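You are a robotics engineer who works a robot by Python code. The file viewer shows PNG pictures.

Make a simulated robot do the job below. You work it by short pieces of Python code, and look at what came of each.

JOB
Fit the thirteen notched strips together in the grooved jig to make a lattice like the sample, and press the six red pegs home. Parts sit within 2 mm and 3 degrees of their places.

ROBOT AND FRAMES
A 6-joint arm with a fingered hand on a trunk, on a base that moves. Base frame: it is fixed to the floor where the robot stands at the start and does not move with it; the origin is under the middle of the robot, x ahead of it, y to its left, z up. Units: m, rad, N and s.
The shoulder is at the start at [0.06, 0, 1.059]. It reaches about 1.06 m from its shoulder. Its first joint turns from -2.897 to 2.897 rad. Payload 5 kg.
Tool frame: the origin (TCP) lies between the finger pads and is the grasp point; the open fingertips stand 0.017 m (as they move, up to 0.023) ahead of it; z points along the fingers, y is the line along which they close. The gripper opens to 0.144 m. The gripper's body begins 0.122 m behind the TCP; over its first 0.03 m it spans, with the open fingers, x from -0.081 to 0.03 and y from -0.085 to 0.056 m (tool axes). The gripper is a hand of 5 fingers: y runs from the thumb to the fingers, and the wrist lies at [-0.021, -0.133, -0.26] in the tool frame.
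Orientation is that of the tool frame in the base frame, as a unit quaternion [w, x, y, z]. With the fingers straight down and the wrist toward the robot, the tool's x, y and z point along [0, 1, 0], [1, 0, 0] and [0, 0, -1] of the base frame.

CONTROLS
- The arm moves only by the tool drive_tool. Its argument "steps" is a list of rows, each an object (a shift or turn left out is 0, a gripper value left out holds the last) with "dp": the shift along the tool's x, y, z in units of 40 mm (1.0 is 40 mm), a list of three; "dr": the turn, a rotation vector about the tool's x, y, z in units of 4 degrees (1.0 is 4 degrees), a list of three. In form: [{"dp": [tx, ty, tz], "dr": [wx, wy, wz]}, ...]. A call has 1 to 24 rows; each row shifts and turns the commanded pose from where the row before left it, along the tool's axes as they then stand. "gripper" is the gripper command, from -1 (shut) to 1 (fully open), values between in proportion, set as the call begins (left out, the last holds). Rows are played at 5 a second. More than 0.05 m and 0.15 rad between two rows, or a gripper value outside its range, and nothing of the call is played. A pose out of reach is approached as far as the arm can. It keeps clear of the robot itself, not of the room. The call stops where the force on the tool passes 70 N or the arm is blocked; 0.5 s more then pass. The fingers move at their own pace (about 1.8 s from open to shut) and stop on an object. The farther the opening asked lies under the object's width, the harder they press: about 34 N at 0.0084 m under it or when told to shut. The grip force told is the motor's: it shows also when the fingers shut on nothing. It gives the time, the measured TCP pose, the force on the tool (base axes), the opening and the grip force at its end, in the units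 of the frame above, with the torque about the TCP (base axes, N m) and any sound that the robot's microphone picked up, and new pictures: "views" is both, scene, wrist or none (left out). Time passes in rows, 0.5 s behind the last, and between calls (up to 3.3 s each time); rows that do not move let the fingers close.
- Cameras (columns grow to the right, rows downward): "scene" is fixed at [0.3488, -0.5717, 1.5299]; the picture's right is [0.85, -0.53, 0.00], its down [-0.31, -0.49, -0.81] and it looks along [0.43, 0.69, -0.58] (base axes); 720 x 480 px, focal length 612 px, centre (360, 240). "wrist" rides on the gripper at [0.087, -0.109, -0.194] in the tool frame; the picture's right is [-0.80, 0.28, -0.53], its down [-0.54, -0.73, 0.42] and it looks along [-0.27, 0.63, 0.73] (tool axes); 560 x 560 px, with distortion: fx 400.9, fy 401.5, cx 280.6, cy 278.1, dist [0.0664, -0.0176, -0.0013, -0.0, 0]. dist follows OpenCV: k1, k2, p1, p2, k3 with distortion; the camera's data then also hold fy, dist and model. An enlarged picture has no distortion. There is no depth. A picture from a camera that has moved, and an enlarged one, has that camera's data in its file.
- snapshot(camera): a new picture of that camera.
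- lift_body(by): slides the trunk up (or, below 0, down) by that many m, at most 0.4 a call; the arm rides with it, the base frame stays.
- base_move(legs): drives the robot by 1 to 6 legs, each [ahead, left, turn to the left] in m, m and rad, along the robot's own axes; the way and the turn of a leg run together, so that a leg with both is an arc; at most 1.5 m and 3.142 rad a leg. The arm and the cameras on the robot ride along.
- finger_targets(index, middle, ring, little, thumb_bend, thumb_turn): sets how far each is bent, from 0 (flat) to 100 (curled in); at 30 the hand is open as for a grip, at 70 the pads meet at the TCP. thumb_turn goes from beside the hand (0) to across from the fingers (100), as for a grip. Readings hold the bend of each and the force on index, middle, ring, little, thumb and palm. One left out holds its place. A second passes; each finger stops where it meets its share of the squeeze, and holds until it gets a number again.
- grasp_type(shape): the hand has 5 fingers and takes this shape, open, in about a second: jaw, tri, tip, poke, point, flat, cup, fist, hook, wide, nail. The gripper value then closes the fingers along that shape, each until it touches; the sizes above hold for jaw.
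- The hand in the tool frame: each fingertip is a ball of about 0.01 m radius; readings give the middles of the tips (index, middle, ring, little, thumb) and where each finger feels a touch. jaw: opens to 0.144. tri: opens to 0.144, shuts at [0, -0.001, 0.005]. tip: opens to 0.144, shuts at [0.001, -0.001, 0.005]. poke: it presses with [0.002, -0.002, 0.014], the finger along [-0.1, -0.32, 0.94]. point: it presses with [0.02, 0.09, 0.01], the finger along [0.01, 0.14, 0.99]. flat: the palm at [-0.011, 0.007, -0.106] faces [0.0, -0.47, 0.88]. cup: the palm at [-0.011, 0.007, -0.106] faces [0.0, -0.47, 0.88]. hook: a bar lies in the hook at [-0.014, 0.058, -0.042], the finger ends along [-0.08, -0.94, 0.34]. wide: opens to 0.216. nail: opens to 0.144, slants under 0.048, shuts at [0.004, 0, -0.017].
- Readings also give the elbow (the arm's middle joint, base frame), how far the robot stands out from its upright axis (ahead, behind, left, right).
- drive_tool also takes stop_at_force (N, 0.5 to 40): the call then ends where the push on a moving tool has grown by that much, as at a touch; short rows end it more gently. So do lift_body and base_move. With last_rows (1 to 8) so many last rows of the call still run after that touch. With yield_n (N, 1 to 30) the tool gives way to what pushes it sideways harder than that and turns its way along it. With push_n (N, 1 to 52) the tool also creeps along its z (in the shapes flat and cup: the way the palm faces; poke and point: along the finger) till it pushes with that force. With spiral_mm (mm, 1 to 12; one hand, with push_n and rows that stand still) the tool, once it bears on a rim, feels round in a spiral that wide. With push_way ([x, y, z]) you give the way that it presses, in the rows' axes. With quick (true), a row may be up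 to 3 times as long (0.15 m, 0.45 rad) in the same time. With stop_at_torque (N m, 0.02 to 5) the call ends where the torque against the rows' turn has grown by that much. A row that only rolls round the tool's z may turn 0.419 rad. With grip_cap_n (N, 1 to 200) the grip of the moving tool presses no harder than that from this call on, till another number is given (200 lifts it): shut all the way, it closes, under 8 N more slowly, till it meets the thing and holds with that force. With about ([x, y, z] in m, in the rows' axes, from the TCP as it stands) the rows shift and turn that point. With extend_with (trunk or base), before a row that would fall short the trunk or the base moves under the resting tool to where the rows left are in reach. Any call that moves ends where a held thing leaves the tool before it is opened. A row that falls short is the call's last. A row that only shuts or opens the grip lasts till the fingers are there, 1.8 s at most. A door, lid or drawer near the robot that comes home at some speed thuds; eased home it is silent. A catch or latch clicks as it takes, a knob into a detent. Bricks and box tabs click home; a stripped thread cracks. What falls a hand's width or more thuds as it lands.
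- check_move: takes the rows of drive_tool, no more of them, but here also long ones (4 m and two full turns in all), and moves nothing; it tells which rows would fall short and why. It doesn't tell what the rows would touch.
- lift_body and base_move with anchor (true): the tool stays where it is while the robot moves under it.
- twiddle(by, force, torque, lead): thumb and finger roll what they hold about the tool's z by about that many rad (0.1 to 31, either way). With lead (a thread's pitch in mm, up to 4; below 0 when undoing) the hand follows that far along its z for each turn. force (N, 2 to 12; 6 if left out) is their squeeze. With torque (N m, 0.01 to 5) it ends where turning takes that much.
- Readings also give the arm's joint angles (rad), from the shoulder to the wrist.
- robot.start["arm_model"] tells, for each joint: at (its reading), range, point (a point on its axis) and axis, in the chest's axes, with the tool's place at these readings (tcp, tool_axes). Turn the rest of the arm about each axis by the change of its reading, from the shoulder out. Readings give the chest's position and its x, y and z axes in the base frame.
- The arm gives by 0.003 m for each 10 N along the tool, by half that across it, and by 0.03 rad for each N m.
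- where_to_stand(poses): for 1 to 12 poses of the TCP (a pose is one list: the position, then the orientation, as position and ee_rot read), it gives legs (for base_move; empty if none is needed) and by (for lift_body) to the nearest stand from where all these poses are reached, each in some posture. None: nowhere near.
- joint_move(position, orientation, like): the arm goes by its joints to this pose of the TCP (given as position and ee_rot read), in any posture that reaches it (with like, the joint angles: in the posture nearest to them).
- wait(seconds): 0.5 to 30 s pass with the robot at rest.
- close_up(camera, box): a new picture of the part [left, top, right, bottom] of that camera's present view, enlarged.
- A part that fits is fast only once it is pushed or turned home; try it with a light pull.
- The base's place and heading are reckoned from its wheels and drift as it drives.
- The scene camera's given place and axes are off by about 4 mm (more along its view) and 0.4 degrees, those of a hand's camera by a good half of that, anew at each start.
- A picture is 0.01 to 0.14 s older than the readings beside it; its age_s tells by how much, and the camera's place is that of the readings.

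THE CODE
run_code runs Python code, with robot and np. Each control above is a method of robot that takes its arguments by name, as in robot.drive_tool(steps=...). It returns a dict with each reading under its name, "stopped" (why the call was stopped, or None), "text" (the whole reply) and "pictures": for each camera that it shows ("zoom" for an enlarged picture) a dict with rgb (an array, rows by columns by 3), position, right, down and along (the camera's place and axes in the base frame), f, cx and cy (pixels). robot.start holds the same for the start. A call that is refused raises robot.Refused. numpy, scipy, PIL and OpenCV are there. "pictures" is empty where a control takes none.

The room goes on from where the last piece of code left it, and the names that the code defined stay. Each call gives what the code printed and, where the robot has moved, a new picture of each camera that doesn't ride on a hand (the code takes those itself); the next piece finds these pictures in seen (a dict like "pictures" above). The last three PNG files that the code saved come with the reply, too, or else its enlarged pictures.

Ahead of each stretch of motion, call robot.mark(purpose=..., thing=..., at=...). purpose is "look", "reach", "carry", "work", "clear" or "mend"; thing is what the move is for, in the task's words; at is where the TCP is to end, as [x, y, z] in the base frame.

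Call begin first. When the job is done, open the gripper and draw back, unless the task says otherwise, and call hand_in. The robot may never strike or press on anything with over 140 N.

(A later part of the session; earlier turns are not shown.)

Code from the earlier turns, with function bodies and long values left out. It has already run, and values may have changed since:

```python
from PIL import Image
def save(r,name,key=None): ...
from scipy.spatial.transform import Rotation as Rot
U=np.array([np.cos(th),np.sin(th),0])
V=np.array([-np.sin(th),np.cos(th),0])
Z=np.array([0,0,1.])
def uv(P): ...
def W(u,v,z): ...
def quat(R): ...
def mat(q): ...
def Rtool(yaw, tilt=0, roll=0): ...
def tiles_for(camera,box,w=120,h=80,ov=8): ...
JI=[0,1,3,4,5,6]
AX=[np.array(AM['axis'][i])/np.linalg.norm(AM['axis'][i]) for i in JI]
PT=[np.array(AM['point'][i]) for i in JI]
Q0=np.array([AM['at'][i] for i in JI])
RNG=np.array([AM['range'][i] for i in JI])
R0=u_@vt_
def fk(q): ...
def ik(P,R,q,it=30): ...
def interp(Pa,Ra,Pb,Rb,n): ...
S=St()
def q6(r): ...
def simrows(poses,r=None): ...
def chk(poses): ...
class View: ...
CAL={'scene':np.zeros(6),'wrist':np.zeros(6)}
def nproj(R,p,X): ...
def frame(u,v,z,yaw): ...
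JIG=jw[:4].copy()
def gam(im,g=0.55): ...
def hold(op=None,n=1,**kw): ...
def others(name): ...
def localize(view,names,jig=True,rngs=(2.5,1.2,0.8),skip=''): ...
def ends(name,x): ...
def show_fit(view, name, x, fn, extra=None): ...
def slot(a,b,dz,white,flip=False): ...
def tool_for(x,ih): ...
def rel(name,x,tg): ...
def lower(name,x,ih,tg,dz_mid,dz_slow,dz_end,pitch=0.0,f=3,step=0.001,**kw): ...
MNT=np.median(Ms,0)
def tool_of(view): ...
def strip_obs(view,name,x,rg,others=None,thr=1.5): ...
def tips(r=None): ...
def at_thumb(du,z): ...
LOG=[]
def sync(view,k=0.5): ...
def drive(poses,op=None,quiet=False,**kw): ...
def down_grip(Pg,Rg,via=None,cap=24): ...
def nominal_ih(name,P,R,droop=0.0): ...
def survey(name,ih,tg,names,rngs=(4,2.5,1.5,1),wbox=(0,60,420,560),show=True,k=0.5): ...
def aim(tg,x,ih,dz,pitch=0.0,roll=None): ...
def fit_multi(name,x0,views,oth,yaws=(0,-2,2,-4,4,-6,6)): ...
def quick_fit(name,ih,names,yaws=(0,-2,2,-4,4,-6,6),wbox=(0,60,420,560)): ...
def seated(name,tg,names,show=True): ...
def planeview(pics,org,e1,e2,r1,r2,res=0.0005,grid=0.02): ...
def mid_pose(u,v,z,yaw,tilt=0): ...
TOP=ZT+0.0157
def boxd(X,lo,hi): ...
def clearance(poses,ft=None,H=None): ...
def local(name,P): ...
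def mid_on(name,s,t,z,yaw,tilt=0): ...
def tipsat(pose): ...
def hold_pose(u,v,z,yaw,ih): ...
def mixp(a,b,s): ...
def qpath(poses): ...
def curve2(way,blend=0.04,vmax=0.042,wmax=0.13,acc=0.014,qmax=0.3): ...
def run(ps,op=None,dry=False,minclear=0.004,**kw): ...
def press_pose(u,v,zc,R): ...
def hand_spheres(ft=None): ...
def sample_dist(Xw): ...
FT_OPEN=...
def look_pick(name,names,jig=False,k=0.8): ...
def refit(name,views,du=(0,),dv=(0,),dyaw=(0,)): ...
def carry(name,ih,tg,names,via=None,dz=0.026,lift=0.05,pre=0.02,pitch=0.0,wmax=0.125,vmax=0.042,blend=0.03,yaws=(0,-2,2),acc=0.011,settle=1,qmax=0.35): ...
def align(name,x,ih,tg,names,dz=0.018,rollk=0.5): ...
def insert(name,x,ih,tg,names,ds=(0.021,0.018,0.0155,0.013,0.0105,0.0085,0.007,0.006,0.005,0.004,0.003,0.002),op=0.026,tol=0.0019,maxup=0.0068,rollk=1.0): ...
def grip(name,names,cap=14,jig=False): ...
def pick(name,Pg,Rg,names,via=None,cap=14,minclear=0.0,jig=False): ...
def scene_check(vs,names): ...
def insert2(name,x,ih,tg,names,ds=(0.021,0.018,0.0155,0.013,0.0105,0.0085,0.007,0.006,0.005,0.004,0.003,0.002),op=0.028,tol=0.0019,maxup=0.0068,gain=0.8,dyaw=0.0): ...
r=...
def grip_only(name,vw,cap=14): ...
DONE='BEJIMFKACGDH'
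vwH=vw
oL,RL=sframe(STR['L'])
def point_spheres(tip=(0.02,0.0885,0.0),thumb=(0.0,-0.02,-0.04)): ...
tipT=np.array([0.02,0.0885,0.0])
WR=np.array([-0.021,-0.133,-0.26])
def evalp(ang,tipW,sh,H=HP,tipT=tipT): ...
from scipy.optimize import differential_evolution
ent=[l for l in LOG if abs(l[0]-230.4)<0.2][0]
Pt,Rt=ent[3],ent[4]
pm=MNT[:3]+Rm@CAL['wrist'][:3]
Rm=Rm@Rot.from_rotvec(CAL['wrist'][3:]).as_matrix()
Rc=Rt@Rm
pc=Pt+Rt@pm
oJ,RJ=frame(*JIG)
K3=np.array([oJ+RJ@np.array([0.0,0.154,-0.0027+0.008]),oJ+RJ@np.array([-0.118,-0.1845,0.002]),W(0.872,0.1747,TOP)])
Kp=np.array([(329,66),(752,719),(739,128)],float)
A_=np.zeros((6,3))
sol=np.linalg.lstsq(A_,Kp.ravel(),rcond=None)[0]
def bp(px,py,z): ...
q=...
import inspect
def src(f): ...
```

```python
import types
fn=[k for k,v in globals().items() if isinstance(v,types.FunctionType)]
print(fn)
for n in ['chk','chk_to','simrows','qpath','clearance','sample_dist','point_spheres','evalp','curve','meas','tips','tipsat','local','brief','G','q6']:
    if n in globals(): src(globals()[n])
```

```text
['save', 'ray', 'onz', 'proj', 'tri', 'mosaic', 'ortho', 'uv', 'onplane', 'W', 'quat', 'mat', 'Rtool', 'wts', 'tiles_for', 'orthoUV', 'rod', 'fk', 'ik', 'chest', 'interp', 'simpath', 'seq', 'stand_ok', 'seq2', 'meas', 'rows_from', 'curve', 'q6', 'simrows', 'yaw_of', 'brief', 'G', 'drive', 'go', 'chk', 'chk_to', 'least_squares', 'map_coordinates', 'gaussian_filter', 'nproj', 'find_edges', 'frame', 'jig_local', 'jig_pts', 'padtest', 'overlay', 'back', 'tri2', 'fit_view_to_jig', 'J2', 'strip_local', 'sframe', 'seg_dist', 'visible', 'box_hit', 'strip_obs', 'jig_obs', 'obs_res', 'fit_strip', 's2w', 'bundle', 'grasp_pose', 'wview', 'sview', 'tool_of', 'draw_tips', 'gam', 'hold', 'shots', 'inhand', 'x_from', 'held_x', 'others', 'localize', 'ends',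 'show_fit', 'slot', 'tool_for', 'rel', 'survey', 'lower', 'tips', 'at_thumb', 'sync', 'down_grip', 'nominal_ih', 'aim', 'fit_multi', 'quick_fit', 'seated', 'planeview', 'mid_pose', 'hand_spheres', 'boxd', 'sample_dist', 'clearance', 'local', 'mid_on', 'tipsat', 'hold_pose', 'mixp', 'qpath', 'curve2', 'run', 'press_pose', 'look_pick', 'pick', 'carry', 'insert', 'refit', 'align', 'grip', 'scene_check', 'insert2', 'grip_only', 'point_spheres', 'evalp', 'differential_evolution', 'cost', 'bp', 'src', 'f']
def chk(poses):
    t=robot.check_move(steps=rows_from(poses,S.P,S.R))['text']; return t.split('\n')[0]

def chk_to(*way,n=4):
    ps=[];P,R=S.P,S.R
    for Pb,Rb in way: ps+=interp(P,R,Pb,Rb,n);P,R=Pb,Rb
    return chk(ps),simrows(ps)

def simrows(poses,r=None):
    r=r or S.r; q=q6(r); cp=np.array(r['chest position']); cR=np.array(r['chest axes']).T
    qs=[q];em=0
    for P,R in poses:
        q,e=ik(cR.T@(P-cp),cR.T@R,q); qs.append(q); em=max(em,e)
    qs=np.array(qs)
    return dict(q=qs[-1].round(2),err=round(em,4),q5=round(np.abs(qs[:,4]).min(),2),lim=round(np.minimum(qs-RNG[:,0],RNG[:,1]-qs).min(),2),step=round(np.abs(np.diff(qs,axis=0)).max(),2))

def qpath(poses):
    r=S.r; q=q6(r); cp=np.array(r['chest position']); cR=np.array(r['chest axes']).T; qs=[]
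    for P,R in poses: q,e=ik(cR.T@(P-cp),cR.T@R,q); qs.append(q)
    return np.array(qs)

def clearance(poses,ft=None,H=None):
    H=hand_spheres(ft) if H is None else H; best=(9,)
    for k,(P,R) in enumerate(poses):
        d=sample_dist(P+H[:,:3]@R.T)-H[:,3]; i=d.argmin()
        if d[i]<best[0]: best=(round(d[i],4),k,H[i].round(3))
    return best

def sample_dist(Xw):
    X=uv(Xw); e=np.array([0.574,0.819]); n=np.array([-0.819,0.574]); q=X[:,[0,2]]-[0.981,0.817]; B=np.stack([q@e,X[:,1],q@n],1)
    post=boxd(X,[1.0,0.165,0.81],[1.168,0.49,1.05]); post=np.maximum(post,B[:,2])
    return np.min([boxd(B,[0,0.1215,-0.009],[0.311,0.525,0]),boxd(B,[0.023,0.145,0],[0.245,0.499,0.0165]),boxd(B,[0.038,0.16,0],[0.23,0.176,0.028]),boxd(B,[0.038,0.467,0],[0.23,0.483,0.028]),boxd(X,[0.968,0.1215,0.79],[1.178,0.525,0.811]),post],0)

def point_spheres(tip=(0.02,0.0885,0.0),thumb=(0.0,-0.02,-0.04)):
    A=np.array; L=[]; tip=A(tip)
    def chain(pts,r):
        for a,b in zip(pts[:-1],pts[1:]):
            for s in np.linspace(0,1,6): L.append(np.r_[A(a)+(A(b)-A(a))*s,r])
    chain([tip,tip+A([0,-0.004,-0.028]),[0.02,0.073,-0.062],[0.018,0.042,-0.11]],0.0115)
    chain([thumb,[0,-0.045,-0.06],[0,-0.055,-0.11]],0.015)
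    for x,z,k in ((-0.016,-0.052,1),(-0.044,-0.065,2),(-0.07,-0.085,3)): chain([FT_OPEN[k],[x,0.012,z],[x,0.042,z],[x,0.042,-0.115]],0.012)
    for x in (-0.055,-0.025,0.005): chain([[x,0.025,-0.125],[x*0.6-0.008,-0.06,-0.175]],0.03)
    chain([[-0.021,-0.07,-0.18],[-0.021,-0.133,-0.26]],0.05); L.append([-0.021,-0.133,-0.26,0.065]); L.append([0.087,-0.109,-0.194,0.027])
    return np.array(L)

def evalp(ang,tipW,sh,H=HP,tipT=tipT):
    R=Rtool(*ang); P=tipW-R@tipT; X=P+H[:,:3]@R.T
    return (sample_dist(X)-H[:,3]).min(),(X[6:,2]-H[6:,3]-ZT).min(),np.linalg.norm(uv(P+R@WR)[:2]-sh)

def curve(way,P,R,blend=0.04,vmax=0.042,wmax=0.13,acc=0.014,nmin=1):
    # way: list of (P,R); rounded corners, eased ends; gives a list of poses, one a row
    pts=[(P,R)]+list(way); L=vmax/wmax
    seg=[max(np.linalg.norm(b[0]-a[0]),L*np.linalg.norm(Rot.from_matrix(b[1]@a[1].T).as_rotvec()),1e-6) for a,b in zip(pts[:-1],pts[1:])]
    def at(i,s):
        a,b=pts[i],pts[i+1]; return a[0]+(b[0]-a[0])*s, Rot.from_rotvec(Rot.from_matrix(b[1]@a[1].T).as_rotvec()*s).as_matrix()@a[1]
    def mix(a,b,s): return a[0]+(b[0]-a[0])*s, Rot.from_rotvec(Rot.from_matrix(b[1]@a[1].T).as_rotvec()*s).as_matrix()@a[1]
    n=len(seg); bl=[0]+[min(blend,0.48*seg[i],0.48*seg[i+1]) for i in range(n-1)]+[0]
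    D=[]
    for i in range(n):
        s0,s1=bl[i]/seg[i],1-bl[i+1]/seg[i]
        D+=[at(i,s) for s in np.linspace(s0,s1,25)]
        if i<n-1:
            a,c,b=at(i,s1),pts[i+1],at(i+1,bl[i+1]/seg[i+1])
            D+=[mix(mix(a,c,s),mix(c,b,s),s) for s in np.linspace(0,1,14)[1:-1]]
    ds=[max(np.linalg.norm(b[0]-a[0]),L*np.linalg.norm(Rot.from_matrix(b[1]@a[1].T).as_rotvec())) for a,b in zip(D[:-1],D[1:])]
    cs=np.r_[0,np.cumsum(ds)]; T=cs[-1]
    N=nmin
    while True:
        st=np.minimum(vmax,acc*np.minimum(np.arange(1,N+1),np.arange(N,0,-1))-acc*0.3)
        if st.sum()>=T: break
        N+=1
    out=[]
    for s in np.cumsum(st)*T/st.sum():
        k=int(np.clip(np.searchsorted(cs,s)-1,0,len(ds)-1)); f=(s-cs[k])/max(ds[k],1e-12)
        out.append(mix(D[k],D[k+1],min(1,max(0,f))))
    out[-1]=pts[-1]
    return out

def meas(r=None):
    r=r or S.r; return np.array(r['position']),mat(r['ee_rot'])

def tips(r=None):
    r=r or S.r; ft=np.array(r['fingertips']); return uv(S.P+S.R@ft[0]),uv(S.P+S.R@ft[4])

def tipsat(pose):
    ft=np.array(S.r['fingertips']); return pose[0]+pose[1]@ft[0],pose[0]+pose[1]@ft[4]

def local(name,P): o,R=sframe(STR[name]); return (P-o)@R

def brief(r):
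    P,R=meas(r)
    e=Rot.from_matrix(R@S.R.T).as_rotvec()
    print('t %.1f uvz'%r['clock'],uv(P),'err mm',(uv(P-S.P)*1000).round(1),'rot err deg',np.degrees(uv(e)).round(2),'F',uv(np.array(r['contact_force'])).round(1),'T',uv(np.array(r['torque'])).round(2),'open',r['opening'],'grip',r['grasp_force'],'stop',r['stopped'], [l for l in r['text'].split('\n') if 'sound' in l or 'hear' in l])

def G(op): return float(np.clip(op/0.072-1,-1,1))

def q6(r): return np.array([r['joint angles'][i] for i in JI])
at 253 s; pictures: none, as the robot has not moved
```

```python
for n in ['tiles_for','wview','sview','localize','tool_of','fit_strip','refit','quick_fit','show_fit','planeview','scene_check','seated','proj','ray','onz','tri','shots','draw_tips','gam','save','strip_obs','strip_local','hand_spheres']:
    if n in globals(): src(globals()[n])
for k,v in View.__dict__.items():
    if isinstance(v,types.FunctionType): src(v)
r=robot.snapshot(camera='scene'); save(r['pictures']['scene']['rgb'],'s.png')
```

```text
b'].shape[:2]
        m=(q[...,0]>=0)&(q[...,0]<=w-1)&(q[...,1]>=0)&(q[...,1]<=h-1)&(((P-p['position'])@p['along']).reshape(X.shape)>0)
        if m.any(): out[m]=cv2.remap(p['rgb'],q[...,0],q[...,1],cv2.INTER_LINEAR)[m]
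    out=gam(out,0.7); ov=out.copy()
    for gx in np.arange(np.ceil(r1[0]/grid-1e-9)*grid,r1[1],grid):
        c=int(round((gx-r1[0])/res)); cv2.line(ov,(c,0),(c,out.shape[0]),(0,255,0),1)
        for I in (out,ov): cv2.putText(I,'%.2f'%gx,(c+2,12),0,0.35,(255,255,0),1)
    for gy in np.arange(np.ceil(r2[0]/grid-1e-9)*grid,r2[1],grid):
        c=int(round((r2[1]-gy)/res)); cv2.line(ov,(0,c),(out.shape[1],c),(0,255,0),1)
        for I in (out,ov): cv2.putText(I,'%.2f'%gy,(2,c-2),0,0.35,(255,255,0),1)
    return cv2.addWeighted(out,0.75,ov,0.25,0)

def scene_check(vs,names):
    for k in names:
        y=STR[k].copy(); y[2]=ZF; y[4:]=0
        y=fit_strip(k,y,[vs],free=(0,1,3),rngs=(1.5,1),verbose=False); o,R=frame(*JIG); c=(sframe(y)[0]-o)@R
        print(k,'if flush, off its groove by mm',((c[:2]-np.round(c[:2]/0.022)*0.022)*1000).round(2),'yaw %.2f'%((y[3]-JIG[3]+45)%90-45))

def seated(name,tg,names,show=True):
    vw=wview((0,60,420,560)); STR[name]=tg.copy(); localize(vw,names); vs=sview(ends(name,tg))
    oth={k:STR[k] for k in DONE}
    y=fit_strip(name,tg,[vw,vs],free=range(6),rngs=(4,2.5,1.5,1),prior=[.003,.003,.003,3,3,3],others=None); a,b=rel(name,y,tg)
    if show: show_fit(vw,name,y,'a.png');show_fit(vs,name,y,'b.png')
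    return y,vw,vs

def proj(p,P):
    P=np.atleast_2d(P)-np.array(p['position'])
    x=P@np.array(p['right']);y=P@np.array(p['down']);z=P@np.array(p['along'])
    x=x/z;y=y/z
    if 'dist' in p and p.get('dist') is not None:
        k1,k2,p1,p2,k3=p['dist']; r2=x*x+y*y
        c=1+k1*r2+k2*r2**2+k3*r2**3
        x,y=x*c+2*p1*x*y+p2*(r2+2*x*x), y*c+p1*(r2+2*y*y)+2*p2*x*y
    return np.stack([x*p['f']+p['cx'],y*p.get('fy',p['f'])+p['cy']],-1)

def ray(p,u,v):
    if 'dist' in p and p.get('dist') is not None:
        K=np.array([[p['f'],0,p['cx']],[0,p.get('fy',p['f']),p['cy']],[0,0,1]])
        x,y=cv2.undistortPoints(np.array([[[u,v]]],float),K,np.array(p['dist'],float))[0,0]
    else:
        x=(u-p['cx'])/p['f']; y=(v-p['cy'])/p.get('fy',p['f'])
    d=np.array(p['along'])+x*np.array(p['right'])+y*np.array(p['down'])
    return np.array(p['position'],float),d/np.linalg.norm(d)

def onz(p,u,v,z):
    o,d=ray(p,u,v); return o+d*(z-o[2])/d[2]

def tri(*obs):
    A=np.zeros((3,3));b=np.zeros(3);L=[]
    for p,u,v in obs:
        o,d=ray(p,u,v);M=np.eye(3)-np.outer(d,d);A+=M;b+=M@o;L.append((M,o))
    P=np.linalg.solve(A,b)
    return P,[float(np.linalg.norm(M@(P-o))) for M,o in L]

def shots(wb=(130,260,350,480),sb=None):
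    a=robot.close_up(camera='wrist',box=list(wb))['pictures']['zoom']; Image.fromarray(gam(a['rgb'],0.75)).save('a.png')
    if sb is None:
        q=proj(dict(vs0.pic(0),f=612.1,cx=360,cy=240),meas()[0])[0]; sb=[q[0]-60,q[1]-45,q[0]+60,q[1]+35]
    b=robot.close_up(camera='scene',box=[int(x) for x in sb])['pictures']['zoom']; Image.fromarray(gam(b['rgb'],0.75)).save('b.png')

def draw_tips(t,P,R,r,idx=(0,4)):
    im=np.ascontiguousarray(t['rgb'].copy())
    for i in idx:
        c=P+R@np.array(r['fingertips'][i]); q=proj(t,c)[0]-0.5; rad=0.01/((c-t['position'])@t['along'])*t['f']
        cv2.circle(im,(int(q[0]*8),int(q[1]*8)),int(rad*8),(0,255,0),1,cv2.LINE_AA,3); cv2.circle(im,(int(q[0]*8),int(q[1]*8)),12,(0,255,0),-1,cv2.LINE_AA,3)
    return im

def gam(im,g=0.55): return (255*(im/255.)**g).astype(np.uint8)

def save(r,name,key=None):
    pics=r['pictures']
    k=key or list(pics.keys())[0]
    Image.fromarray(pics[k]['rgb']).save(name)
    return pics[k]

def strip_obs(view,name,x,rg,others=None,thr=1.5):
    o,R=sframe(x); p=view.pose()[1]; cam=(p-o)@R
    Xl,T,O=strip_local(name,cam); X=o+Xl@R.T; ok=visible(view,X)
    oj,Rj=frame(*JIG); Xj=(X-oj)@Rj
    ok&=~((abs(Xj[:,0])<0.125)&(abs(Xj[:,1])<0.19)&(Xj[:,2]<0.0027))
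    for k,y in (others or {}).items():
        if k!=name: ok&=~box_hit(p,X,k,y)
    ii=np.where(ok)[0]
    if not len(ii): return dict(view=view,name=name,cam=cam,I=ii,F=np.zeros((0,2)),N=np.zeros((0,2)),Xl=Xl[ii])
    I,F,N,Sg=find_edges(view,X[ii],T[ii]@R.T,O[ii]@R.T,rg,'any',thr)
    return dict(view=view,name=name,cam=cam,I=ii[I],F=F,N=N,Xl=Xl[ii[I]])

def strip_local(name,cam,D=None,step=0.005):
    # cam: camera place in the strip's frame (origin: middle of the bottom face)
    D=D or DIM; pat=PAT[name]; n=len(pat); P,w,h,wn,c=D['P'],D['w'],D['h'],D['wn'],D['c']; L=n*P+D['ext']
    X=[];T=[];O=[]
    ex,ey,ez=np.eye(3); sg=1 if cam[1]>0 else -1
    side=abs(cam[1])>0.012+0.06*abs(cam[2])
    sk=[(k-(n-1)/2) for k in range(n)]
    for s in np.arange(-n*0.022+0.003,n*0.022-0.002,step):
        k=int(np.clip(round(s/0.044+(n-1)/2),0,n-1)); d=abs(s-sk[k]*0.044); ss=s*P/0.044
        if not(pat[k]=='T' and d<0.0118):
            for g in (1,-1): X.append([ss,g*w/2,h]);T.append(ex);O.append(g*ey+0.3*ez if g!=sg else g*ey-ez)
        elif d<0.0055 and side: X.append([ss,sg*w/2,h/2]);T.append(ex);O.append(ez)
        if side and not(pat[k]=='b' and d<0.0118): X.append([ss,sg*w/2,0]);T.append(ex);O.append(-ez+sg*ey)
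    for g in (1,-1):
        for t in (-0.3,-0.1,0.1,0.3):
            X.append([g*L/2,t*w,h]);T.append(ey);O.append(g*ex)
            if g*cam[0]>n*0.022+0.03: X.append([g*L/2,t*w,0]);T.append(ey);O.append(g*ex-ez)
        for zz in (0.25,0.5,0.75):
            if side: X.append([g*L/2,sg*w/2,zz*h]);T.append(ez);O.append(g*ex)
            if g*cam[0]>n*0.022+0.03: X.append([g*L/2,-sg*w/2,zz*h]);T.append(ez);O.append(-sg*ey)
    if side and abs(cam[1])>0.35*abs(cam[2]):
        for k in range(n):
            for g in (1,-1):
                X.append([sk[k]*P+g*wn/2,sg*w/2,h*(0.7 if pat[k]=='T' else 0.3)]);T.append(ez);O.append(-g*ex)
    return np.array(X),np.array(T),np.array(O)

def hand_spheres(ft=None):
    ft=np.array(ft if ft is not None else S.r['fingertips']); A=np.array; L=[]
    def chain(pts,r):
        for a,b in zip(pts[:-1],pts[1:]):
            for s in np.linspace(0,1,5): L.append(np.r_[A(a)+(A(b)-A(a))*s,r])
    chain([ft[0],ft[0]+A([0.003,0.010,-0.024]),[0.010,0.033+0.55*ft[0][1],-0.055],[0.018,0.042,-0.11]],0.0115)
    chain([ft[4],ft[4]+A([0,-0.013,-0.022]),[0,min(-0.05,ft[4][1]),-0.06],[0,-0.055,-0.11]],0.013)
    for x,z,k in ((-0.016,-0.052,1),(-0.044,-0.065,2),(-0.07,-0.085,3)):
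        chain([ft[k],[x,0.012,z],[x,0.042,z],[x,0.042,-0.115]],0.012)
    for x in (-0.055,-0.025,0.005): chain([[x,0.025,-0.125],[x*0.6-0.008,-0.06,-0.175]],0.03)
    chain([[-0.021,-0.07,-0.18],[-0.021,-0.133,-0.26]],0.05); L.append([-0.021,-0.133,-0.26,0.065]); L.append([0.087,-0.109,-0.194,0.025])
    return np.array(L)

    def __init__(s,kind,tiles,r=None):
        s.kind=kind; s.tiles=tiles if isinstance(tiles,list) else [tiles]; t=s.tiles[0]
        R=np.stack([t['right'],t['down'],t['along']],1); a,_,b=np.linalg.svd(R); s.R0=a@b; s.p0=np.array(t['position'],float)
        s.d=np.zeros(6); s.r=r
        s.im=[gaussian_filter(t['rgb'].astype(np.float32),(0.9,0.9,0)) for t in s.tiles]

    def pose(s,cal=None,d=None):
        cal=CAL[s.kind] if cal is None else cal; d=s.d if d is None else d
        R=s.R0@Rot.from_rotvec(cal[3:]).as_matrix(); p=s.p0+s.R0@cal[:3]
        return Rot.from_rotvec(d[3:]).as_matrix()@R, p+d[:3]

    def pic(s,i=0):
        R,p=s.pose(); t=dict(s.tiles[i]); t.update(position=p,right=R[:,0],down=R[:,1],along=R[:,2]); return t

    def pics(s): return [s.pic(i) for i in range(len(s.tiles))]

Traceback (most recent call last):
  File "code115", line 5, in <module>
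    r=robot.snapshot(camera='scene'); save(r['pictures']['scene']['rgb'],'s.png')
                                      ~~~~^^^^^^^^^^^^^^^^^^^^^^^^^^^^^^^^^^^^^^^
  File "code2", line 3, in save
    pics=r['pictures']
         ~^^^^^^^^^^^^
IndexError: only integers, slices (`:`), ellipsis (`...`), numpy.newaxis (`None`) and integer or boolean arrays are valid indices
at 253 s; pictures: none, as the robot has not moved
```

```python
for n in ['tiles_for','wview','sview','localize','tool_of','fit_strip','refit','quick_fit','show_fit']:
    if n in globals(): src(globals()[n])
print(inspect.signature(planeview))
r=robot.snapshot(camera='scene'); Image.fromarray(r['pictures']['scene']['rgb']).resize((1440,960),Image.LANCZOS).save('s.png')
```

```text
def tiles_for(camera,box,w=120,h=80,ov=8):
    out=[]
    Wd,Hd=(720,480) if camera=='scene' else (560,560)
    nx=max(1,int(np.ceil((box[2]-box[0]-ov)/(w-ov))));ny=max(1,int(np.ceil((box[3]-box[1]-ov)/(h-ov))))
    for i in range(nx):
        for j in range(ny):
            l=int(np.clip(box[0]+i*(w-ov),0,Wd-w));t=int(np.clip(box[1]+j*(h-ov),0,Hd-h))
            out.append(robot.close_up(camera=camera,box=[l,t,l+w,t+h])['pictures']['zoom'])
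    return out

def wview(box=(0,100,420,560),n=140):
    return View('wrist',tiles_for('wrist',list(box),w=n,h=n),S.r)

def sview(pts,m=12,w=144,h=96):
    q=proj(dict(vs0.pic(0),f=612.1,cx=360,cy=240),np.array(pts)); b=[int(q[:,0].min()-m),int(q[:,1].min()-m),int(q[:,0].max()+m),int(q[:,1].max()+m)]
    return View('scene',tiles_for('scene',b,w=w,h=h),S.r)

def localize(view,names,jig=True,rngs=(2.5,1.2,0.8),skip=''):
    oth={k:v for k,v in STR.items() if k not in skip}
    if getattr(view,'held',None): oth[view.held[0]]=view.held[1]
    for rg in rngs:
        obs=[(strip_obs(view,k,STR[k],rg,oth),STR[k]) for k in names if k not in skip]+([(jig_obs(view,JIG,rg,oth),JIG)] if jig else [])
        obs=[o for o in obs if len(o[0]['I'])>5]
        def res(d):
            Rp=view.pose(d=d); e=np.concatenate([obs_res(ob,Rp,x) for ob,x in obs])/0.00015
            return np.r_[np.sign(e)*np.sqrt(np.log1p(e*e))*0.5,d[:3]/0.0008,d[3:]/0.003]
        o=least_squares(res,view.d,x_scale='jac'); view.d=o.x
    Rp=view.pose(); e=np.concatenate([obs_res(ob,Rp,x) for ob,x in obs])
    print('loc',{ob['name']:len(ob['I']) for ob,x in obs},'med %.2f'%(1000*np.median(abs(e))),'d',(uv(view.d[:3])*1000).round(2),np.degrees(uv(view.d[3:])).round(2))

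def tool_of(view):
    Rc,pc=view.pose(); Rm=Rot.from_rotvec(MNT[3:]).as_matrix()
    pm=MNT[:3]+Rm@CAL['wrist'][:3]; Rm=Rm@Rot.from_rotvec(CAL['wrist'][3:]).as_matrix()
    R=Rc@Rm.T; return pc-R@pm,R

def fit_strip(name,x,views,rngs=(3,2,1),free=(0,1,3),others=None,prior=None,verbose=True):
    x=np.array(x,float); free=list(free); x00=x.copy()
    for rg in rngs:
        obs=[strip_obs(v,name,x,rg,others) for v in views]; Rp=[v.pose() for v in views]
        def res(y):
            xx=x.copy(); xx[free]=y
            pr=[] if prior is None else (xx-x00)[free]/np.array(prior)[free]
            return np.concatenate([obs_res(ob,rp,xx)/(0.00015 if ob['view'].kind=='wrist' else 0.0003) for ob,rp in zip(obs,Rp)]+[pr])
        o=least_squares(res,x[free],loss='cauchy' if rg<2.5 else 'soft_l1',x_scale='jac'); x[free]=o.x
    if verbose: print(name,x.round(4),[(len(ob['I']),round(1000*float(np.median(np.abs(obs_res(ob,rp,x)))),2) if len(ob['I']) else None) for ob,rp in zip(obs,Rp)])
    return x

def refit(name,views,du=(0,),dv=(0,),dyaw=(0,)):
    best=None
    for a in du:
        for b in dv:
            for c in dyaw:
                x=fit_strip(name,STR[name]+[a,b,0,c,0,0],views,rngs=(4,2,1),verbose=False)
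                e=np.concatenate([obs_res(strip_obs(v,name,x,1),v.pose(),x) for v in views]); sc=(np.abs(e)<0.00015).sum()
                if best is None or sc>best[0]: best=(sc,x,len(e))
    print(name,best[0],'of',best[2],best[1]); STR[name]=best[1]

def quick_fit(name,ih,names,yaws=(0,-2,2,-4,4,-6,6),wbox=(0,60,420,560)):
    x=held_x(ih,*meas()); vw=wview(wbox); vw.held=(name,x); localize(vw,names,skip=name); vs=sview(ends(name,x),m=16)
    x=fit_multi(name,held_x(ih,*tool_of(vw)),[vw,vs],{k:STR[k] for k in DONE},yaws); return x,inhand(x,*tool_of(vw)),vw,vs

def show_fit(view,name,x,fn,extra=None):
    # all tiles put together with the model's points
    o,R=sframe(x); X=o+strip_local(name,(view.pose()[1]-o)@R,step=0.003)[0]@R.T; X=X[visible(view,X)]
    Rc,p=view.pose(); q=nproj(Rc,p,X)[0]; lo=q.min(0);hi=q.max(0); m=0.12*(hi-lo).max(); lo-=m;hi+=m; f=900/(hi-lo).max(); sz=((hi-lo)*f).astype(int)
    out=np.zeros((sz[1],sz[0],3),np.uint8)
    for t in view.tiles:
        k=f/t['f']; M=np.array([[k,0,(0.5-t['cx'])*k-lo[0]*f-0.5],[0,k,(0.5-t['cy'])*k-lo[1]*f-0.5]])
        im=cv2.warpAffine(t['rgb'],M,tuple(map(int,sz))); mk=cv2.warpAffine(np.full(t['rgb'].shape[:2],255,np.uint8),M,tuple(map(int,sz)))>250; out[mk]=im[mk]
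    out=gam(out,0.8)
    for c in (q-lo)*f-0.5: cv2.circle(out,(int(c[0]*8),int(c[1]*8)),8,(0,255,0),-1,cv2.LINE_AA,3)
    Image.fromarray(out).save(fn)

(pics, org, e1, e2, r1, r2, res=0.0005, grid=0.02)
at 253 s; pictures: s.png
```

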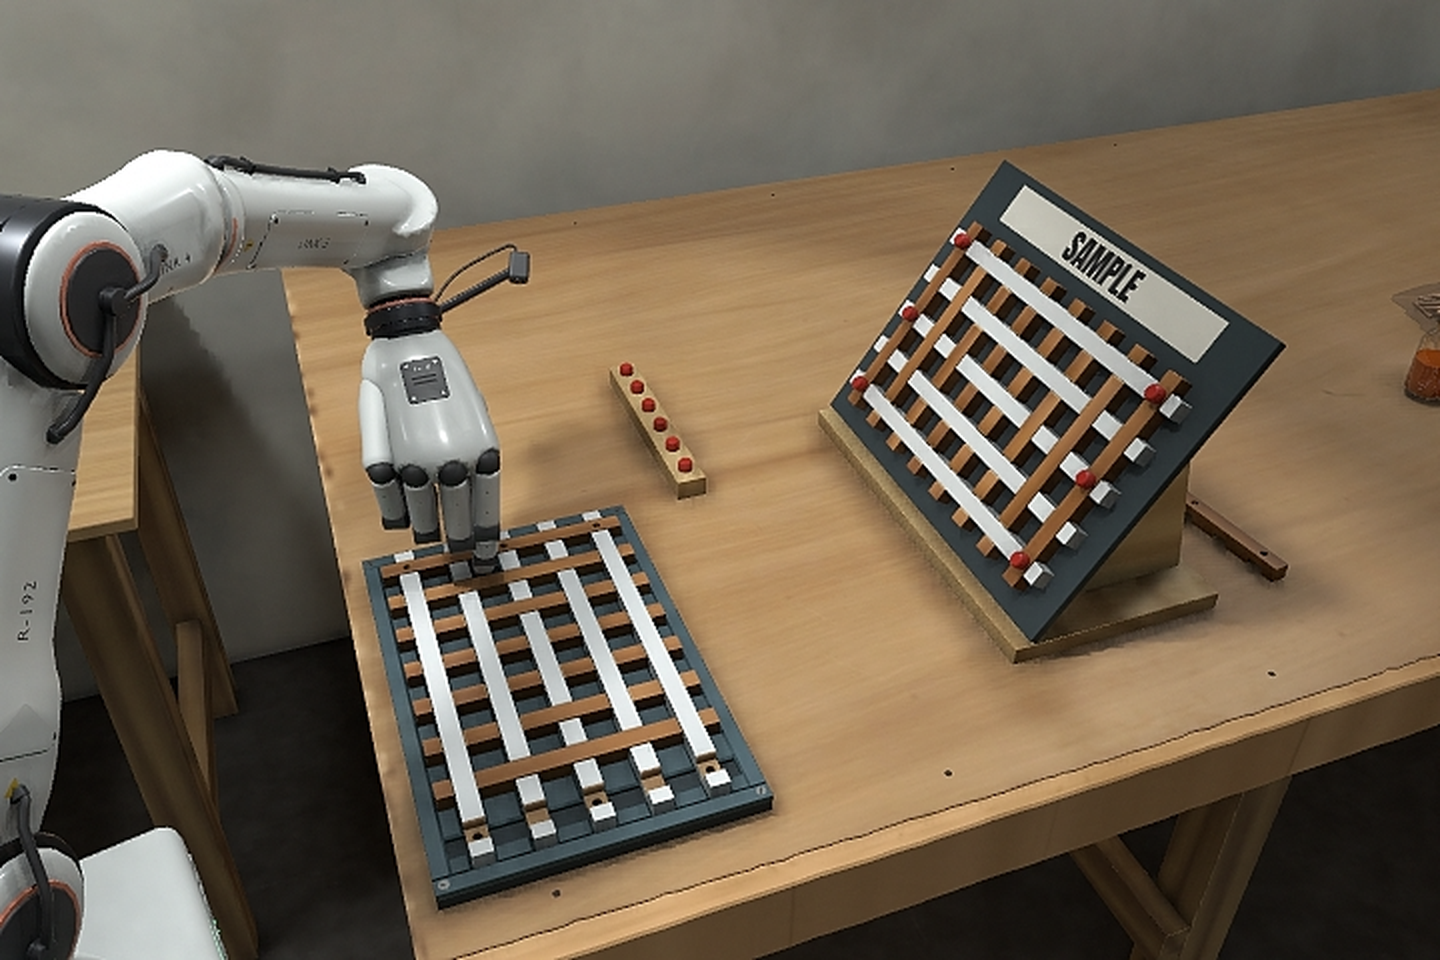

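```python
sync(vwH,0.3)
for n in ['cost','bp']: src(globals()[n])
print(tipT,WR,FT_OPEN)
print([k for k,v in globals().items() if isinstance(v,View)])
for ang,s in (((6,0,0),-0.022),((6,0,-20),-0.066),((96,0,0),-0.1),((6,-30,0),-0.1)):
    R=Rtool(*ang); P=oL+RL[:,0]*s+0.018*Z
    r=robot.where_to_stand(poses=[list(map(float,np.r_[P,quat(R)]))]); print(ang,r['text'])
```

```text
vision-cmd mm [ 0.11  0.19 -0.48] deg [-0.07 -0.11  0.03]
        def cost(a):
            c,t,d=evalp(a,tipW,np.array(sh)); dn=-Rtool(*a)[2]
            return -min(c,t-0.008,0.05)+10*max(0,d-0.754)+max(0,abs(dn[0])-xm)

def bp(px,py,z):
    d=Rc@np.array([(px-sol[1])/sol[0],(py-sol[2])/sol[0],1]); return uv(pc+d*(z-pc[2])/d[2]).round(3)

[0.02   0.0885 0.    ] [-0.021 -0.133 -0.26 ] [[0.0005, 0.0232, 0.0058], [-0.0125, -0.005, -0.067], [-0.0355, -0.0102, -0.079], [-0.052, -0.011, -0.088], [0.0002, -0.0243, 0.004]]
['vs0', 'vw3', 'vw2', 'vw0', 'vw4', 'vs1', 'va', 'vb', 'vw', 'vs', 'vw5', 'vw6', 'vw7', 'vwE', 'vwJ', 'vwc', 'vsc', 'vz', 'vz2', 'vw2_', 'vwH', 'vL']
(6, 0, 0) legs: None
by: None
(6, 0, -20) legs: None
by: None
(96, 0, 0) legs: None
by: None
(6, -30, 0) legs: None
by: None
at 253 s; pictures: scene
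```

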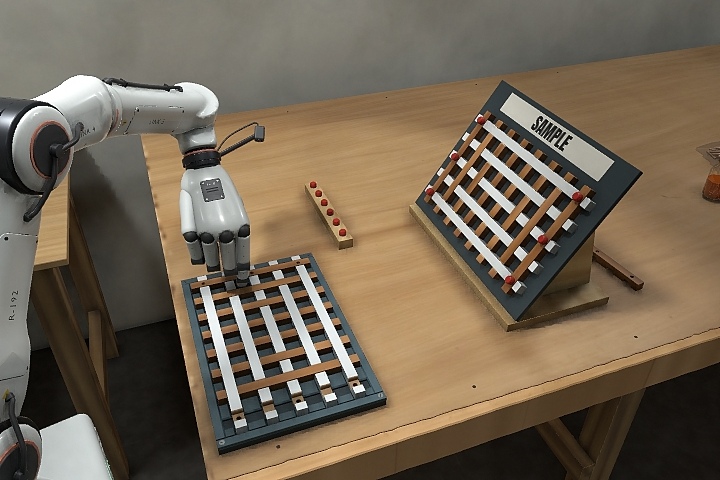

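```python
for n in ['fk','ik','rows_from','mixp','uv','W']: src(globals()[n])
print(JI,RNG)
import copy
def fake(dx=0,dy=-0.075,dz=0):
    r=dict(S.r); r['chest position']=list(np.array(r['chest position'])+[dx,dy,dz]); return r
tipL=oL+RL[:,0]*(-0.101); tipL[2]=TOP+0.0095; print(uv(tipL))
for dz in (-0.03,0,0.03):
  for ang in ((36.7,-46.9,-22.4),(31.3,-32.5,-23),(34,-40,-23)):
    R=Rtool(*ang); P=tipL-R@tipT
    sh=np.array([0,-0.075,dz]); P0=S.P+0.1*Z+sh
    ps=interp(P0,S.R,W(0.85,0.03,0.95),Rtool(10,-10,-15),15)+interp(W(0.85,0.03,0.95),Rtool(10,-10,-15),P+0.01*Z,R,15)+[(P,R)]
    print(dz,ang,simrows(ps,fake(dz=dz)),'finger',uv(R@[0.01,0.14,0.99]).round(2),'wrist',uv(P+R@WR))
Image.new('RGB',(8,8)).save('s.png')
```

```text
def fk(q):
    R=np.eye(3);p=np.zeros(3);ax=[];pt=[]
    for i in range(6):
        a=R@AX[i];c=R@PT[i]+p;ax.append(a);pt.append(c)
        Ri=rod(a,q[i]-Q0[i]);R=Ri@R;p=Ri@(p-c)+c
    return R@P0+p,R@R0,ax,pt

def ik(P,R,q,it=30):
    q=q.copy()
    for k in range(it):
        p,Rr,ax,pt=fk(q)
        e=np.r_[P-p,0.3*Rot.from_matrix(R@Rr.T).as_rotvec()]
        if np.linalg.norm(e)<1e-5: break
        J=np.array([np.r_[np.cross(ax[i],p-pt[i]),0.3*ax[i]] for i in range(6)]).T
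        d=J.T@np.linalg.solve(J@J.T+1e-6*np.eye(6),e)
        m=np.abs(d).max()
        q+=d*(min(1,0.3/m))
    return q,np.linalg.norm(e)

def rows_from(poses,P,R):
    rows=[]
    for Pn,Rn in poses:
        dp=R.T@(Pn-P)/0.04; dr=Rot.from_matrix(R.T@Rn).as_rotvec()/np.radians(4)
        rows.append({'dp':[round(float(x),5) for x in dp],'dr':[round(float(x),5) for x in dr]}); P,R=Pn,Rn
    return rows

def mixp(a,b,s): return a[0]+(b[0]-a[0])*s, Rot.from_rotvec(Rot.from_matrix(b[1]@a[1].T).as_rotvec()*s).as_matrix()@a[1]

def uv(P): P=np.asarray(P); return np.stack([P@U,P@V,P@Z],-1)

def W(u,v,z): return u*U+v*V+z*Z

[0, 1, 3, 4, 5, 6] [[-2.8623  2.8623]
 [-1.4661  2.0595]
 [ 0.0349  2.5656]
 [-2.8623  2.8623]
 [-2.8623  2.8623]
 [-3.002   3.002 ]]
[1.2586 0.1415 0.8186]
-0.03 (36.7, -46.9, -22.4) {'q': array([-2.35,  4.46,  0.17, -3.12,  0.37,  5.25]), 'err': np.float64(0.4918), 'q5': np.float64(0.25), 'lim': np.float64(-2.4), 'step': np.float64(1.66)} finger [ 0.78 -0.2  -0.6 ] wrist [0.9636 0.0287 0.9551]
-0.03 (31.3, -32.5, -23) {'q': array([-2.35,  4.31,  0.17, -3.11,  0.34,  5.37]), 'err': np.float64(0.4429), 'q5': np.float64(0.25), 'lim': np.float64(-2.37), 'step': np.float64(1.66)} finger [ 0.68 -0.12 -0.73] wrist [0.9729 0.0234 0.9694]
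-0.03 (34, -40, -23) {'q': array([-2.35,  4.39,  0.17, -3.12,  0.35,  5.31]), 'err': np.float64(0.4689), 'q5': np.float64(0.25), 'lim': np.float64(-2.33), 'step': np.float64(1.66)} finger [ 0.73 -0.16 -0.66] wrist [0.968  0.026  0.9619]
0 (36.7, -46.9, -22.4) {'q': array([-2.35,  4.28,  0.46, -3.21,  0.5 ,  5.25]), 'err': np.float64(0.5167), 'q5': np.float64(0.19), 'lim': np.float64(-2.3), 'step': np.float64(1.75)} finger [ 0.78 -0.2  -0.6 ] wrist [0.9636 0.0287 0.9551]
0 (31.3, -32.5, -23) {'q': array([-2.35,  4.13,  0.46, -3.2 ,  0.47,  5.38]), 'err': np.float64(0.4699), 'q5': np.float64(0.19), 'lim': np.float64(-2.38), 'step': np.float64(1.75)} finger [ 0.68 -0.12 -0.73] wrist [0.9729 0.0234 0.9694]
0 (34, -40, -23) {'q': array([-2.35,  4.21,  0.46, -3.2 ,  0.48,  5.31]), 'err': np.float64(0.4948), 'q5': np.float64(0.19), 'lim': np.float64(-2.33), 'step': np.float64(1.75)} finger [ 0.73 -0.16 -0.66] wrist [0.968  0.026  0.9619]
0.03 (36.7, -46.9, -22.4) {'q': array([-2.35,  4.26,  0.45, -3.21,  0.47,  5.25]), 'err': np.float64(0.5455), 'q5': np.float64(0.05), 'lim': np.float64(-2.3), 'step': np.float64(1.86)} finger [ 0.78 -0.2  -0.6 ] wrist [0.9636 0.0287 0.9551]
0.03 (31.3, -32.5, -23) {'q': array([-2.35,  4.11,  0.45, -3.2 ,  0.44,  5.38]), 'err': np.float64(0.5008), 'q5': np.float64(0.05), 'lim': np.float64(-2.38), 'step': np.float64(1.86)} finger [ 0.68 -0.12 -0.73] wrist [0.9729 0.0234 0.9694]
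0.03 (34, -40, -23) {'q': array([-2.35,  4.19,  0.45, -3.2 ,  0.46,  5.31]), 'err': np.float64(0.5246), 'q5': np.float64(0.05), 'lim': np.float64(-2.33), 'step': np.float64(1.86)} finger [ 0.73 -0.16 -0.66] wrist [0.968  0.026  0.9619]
at 253 s; pictures: s.png
```

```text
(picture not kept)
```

```python
print(PT,AX,Q0,P0,R0)
```

```text
[array([ 0.0597,  0.0002, -0.1714]), array([0.0597, 0.0002, 0.0003]), array([0.0531, 0.0079, 0.356 ]), array([ 0.1417, -0.095 ,  0.3378]), array([ 0.3077, -0.2877,  0.2232]), array([ 0.3498, -0.2878,  0.1673])] [array([ 0.0003, -0.0002, -1.    ]), array([0.7577, 0.6526, 0.0001]), array([0.7577, 0.6526, 0.0001]), array([ 0.5951, -0.6908, -0.4106]), array([0.991 , 0.0584, 0.1201]), array([ 0.6015, -0.0008, -0.7989])] [ 0.8598 -0.1382  2.1324  0.4248  0.9496 -1.5026] [0.6365 0.2026 0.96  ] [[ 0.0008  1.     -0.0004]
 [ 1.     -0.0008 -0.0004]
 [-0.0004 -0.0004 -1.    ]]
at 253 s; pictures: none, as the robot has not moved
```

```python
am=robot.start['arm_model']; print(am.keys() if isinstance(am,dict) else am)
P0=np.array(am['tcp'],float); print(P0)
print(simrows([(S.P,S.R)]),q6(S.r))
for dz in (-0.03,0,0.03):
  for ang in ((36.7,-46.9,-22.4),(31.3,-32.5,-23),(34,-40,-23)):
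    R=Rtool(*ang); P=tipL-R@tipT
    Pst=S.P+0.1*Z+np.array([0,-0.075,dz])
    ps=interp(Pst,S.R,W(0.85,0.03,0.95),Rtool(10,-10,-15),15)+interp(W(0.85,0.03,0.95),Rtool(10,-10,-15),P+0.01*Z,R,15)+[(P,R)]
    print(dz,ang,simrows(ps,fake(dz=dz)))
```

```text
dict_keys(['at', 'range', 'point', 'axis', 'slides', 'tcp', 'tool_axes'])
[ 0.441  -0.2666 -0.037 ]
{'q': array([-0.77,  0.52,  1.47, -1.11,  2.13,  1.87]), 'err': np.float64(0.0), 'q5': np.float64(2.13), 'lim': np.float64(0.73), 'step': np.float64(0.0)} [-0.764  0.515  1.47  -1.108  2.129  1.874]
-0.03 (36.7, -46.9, -22.4) {'q': array([ 0.12,  1.15,  0.64,  0.76,  0.23, -1.81]), 'err': np.float64(0.0), 'q5': np.float64(0.08), 'lim': np.float64(0.49), 'step': np.float64(0.49)}
-0.03 (31.3, -32.5, -23) {'q': array([ 0.13,  1.21,  0.5 ,  0.39,  0.39, -1.27]), 'err': np.float64(0.0), 'q5': np.float64(0.17), 'lim': np.float64(0.45), 'step': np.float64(0.49)}
-0.03 (34, -40, -23) {'q': array([ 0.13,  1.17,  0.58,  0.55,  0.3 , -1.51]), 'err': np.float64(0.0), 'q5': np.float64(0.12), 'lim': np.float64(0.49), 'step': np.float64(0.49)}
0 (36.7, -46.9, -22.4) {'q': array([ 0.12,  1.18,  0.66,  0.98,  0.2 , -2.01]), 'err': np.float64(0.0), 'q5': np.float64(0.02), 'lim': np.float64(0.5), 'step': np.float64(0.93)}
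0 (31.3, -32.5, -23) {'q': array([ 0.13,  1.23,  0.54,  0.49,  0.34, -1.35]), 'err': np.float64(0.0), 'q5': np.float64(0.11), 'lim': np.float64(0.49), 'step': np.float64(0.55)}
0 (34, -40, -23) {'q': array([ 0.13,  1.2 ,  0.61,  0.7 ,  0.25, -1.64]), 'err': np.float64(0.0), 'q5': np.float64(0.06), 'lim': np.float64(0.5), 'step': np.float64(0.55)}
0.03 (36.7, -46.9, -22.4) {'q': array([ 0.12,  1.21,  0.67, -5.06,  0.17,  4.03]), 'err': np.float64(0.0), 'q5': np.float64(0.02), 'lim': np.float64(-2.28), 'step': np.float64(1.51)}
0.03 (31.3, -32.5, -23) {'q': array([ 0.13,  1.26,  0.55,  0.6 ,  0.29, -1.44]), 'err': np.float64(0.0), 'q5': np.float64(0.05), 'lim': np.float64(0.51), 'step': np.float64(0.62)}
0.03 (34, -40, -23) {'q': array([ 0.13,  1.23,  0.62,  0.86,  0.22, -1.8 ]), 'err': np.float64(0.0), 'q5': np.float64(0.02), 'lim': np.float64(0.39), 'step': np.float64(1.45)}
at 253 s; pictures: none, as the robot has not moved
```

```python
COR=[np.eye(3),np.zeros(3)]
def cP(P): return COR[0]@np.array(P,float)+COR[1]
def meas(r=None):
    r=r or S.r; return cP(r['position']),COR[0]@mat(r['ee_rot'])
def chestp(r=None):
    r=r or S.r; return cP(r['chest position']),COR[0]@np.array(r['chest axes']).T
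def simrows(poses,r=None):
    r=r or S.r; q=q6(r); cp,cR=chestp(r); qs=[q];em=0
    for P,R in poses:
        q,e=ik(cR.T@(P-cp),cR.T@R,q); qs.append(q); em=max(em,e)
    qs=np.array(qs)
    return dict(q=qs[-1].round(2),err=round(em,4),q5=round(np.abs(qs[:,4]).min(),2),lim=round(np.minimum(qs-RNG[:,0],RNG[:,1]-qs).min(),2),step=round(np.abs(np.diff(qs,axis=0)).max(),2))
def qpath(poses):
    q=q6(S.r); cp,cR=chestp(); qs=[]
    for P,R in poses: q,e=ik(cR.T@(P-cp),cR.T@R,q); qs.append(q)
    return np.array(qs)
def wview(box=(0,100,420,560),n=140):
    v=View('wrist',tiles_for('wrist',list(box),w=n,h=n),S.r); v.p0=cP(v.p0); v.R0=COR[0]@v.R0; return v
Pm=W(0.60,0.335,0.925); Rm_=Rtool(-55,0,0)
ps=curve2([(S.P+0.06*Z,S.R),(Pm,Rm_)],0.03,0.04,0.125,0.011,0.35)
robot.mark(purpose='clear',thing='the strip just set in',at=[float(c) for c in Pm])
r=run(ps,op=0.031)
vb0=wview((0,0,560,560)); localize(vb0,list(DONE)); sync(vb0,0.8)
pre=dict(r=S.r,P=S.P.copy(),R=S.R.copy())
print(S.r['robot x, y, heading'])
Image.fromarray(robot.snapshot(camera='wrist')['pictures']['wrist']['rgb']).save('a.png')
```

```text
10 rows {'q': array([-0.71,  0.15,  1.73, -1.18,  1.81,  1.42]), 'err': 0.0, 'q5': 1.81, 'lim': 0.59, 'step': 0.09} sample 0.3424 every row is in reach
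t 255.8 uvz [0.5993 0.3336 0.9269] err mm [-0.7 -1.4  1.9] rot err deg [-0.05  0.11 -0.05] F [ 0.5 -0.7 -0.1] T [0.05 0.01 0.01] open 0.0317 grip 0.0 stop None []
loc {'B': 17, 'E': 30, 'J': 42, 'I': 44, 'M': 12, 'F': 49, 'K': 27, 'A': 47, 'C': 8, 'G': 82, 'D': 20, 'H': 47} med 0.11 d [0.1  1.94 1.06] [-0.06  0.07  0.04]
vision-cmd mm [-0.39  0.01  1.41] deg [-0.15  0.25 -0.05]
[0.1487, -0.0005, 0.009]
at 256 s; pictures: scene, a.png
```

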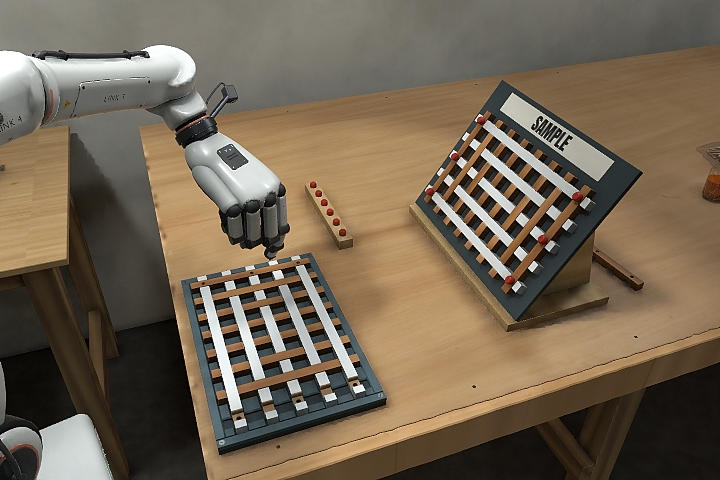

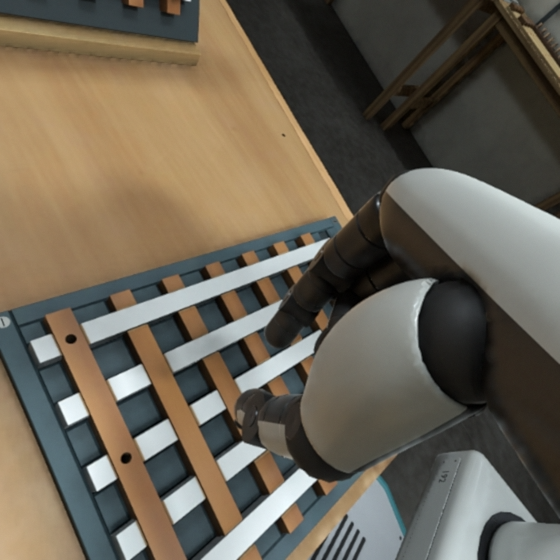

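```python
im=planeview(vb0.pics(),W(0,0,0),U,V,(-0.3,1.6),(-1.2,0.4),res=0.002,grid=0.1)
Image.fromarray(gam(im,0.7)).save('a.png')
for ang in ((34,-35,-23),):
    R=Rtool(*ang); P=tipL-R@tipT
    print(robot.where_to_stand(poses=[list(map(float,np.r_[P,quat(R)]))])['text'])
    for back_ in (0.02,0.04,0.06):
        print(back_,robot.where_to_stand(poses=[list(map(float,np.r_[P-back_*U,quat(R)]))])['text'])
```

```text
legs: None
by: None
0.02 legs: None
by: None
0.04 legs: [[0.0, -0.075, 0.0]]
by: 0.0
0.06 legs: [[0.0, -0.075, 0.0]]
by: 0.0
at 256 s; pictures: scene, a.png
```

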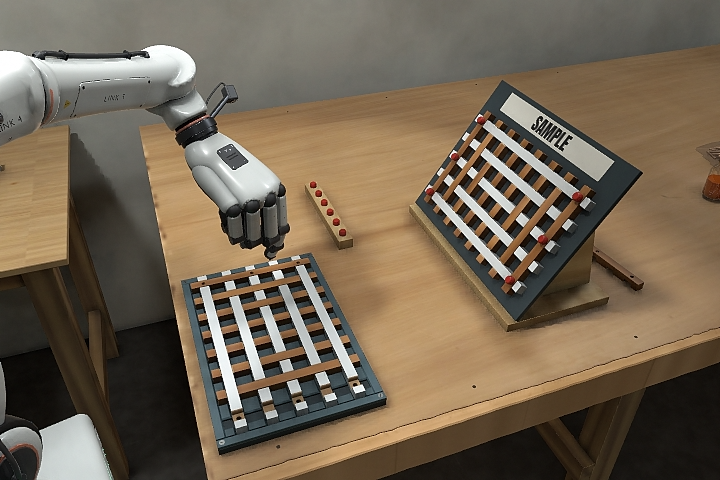

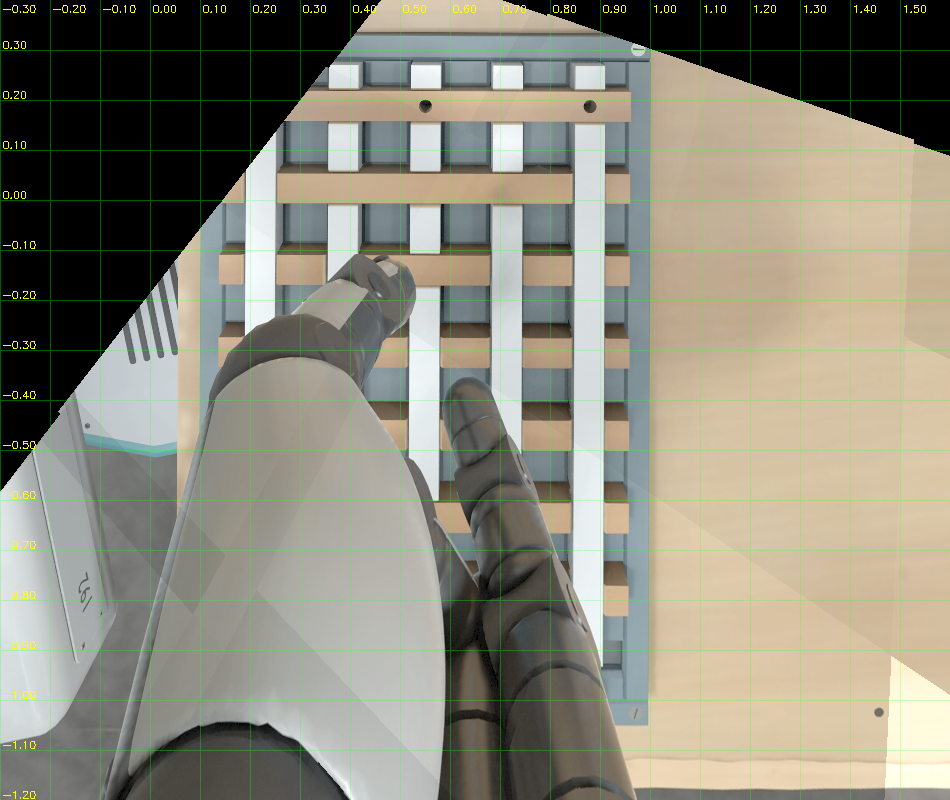

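```python
def jpath(qa,qb,n,r=None):
    cp,cR=chestp(r); out=[]
    for s in np.linspace(0,1,n+1)[1:]:
        p,R,_,_=fk(qa+(qb-qa)*s); out.append((cp+cR@p,cR@R))
    return out
def qof(P,R,seed,r=None):
    cp,cR=chestp(r); q,e=ik(cR.T@(P-cp),cR.T@R,np.array(seed,float),it=100); return q,e
off=np.array([0,0.075,0])
for ang in ((34,-35,-23),(31.3,-32.5,-23),(30,-28,-20)):
  for ext in (0,0.005,0.01):
    R=Rtool(*ang); P=tipL-R@tipT+off+ext*U
    qb,e=qof(P,R,[0.13,1.21,0.5,0.39,0.39,-1.27]); ps=jpath(q6(S.r),qb,20)
    print(ang,ext,qb.round(2),round(e,4),chk(ps+[(P,R)]))
Image.new('RGB',(8,8)).save('s.png')
```

```text
(34, -35, -23) 0 [ 0.14  1.25  0.51  0.59  0.36 -1.51] 0.0 every row is in reach
(34, -35, -23) 0.005 [ 0.14  1.3   0.4   0.49  0.41 -1.44] 0.0 every row is in reach
(34, -35, -23) 0.01 [ 0.14  1.34  0.33  0.42  0.44 -1.38] 0.012 every row is in reach
(31.3, -32.5, -23) 0 [ 0.13  1.23  0.54  0.49  0.34 -1.35] 0.0 every row is in reach
(31.3, -32.5, -23) 0.005 [ 0.13  1.28  0.44  0.41  0.38 -1.29] 0.0 every row is in reach
(31.3, -32.5, -23) 0.01 [ 0.13  1.37  0.27  0.3   0.46 -1.21] 0.0 every row is in reach
(30, -28, -20) 0 [ 0.12  1.31  0.34  0.18  0.51 -1.04] 0.0 every row is in reach
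(30, -28, -20) 0.005 [ 0.12  1.35  0.26  0.14  0.55 -1.02] 0.0096 every row is in reach
(30, -28, -20) 0.01 [ 0.12  1.23  0.5   0.22  0.42 -1.04] 0.0086 would fall short: row 21 (row 21: the arm is stretched; short by 0.006 m and 0.0 rad; no clear posture reaches the last pose from here; it does with the base 0.1 m ahead and 0.0 to the left; with extend_with the robot looks for a place from which the rows are in reach)
at 256 s; pictures: scene, s.png
```

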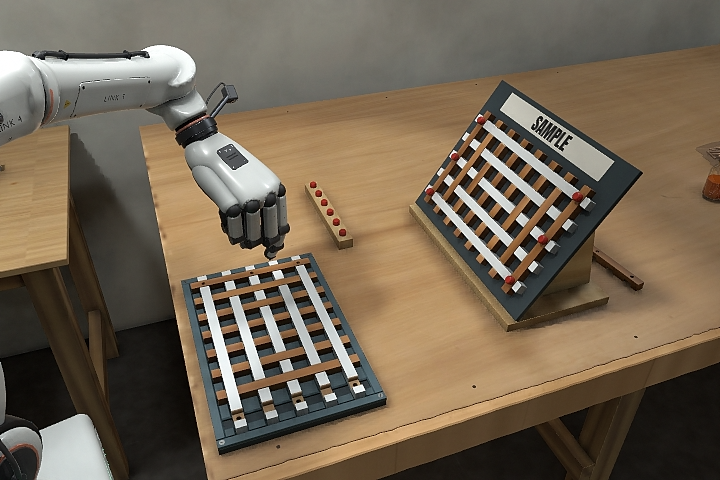

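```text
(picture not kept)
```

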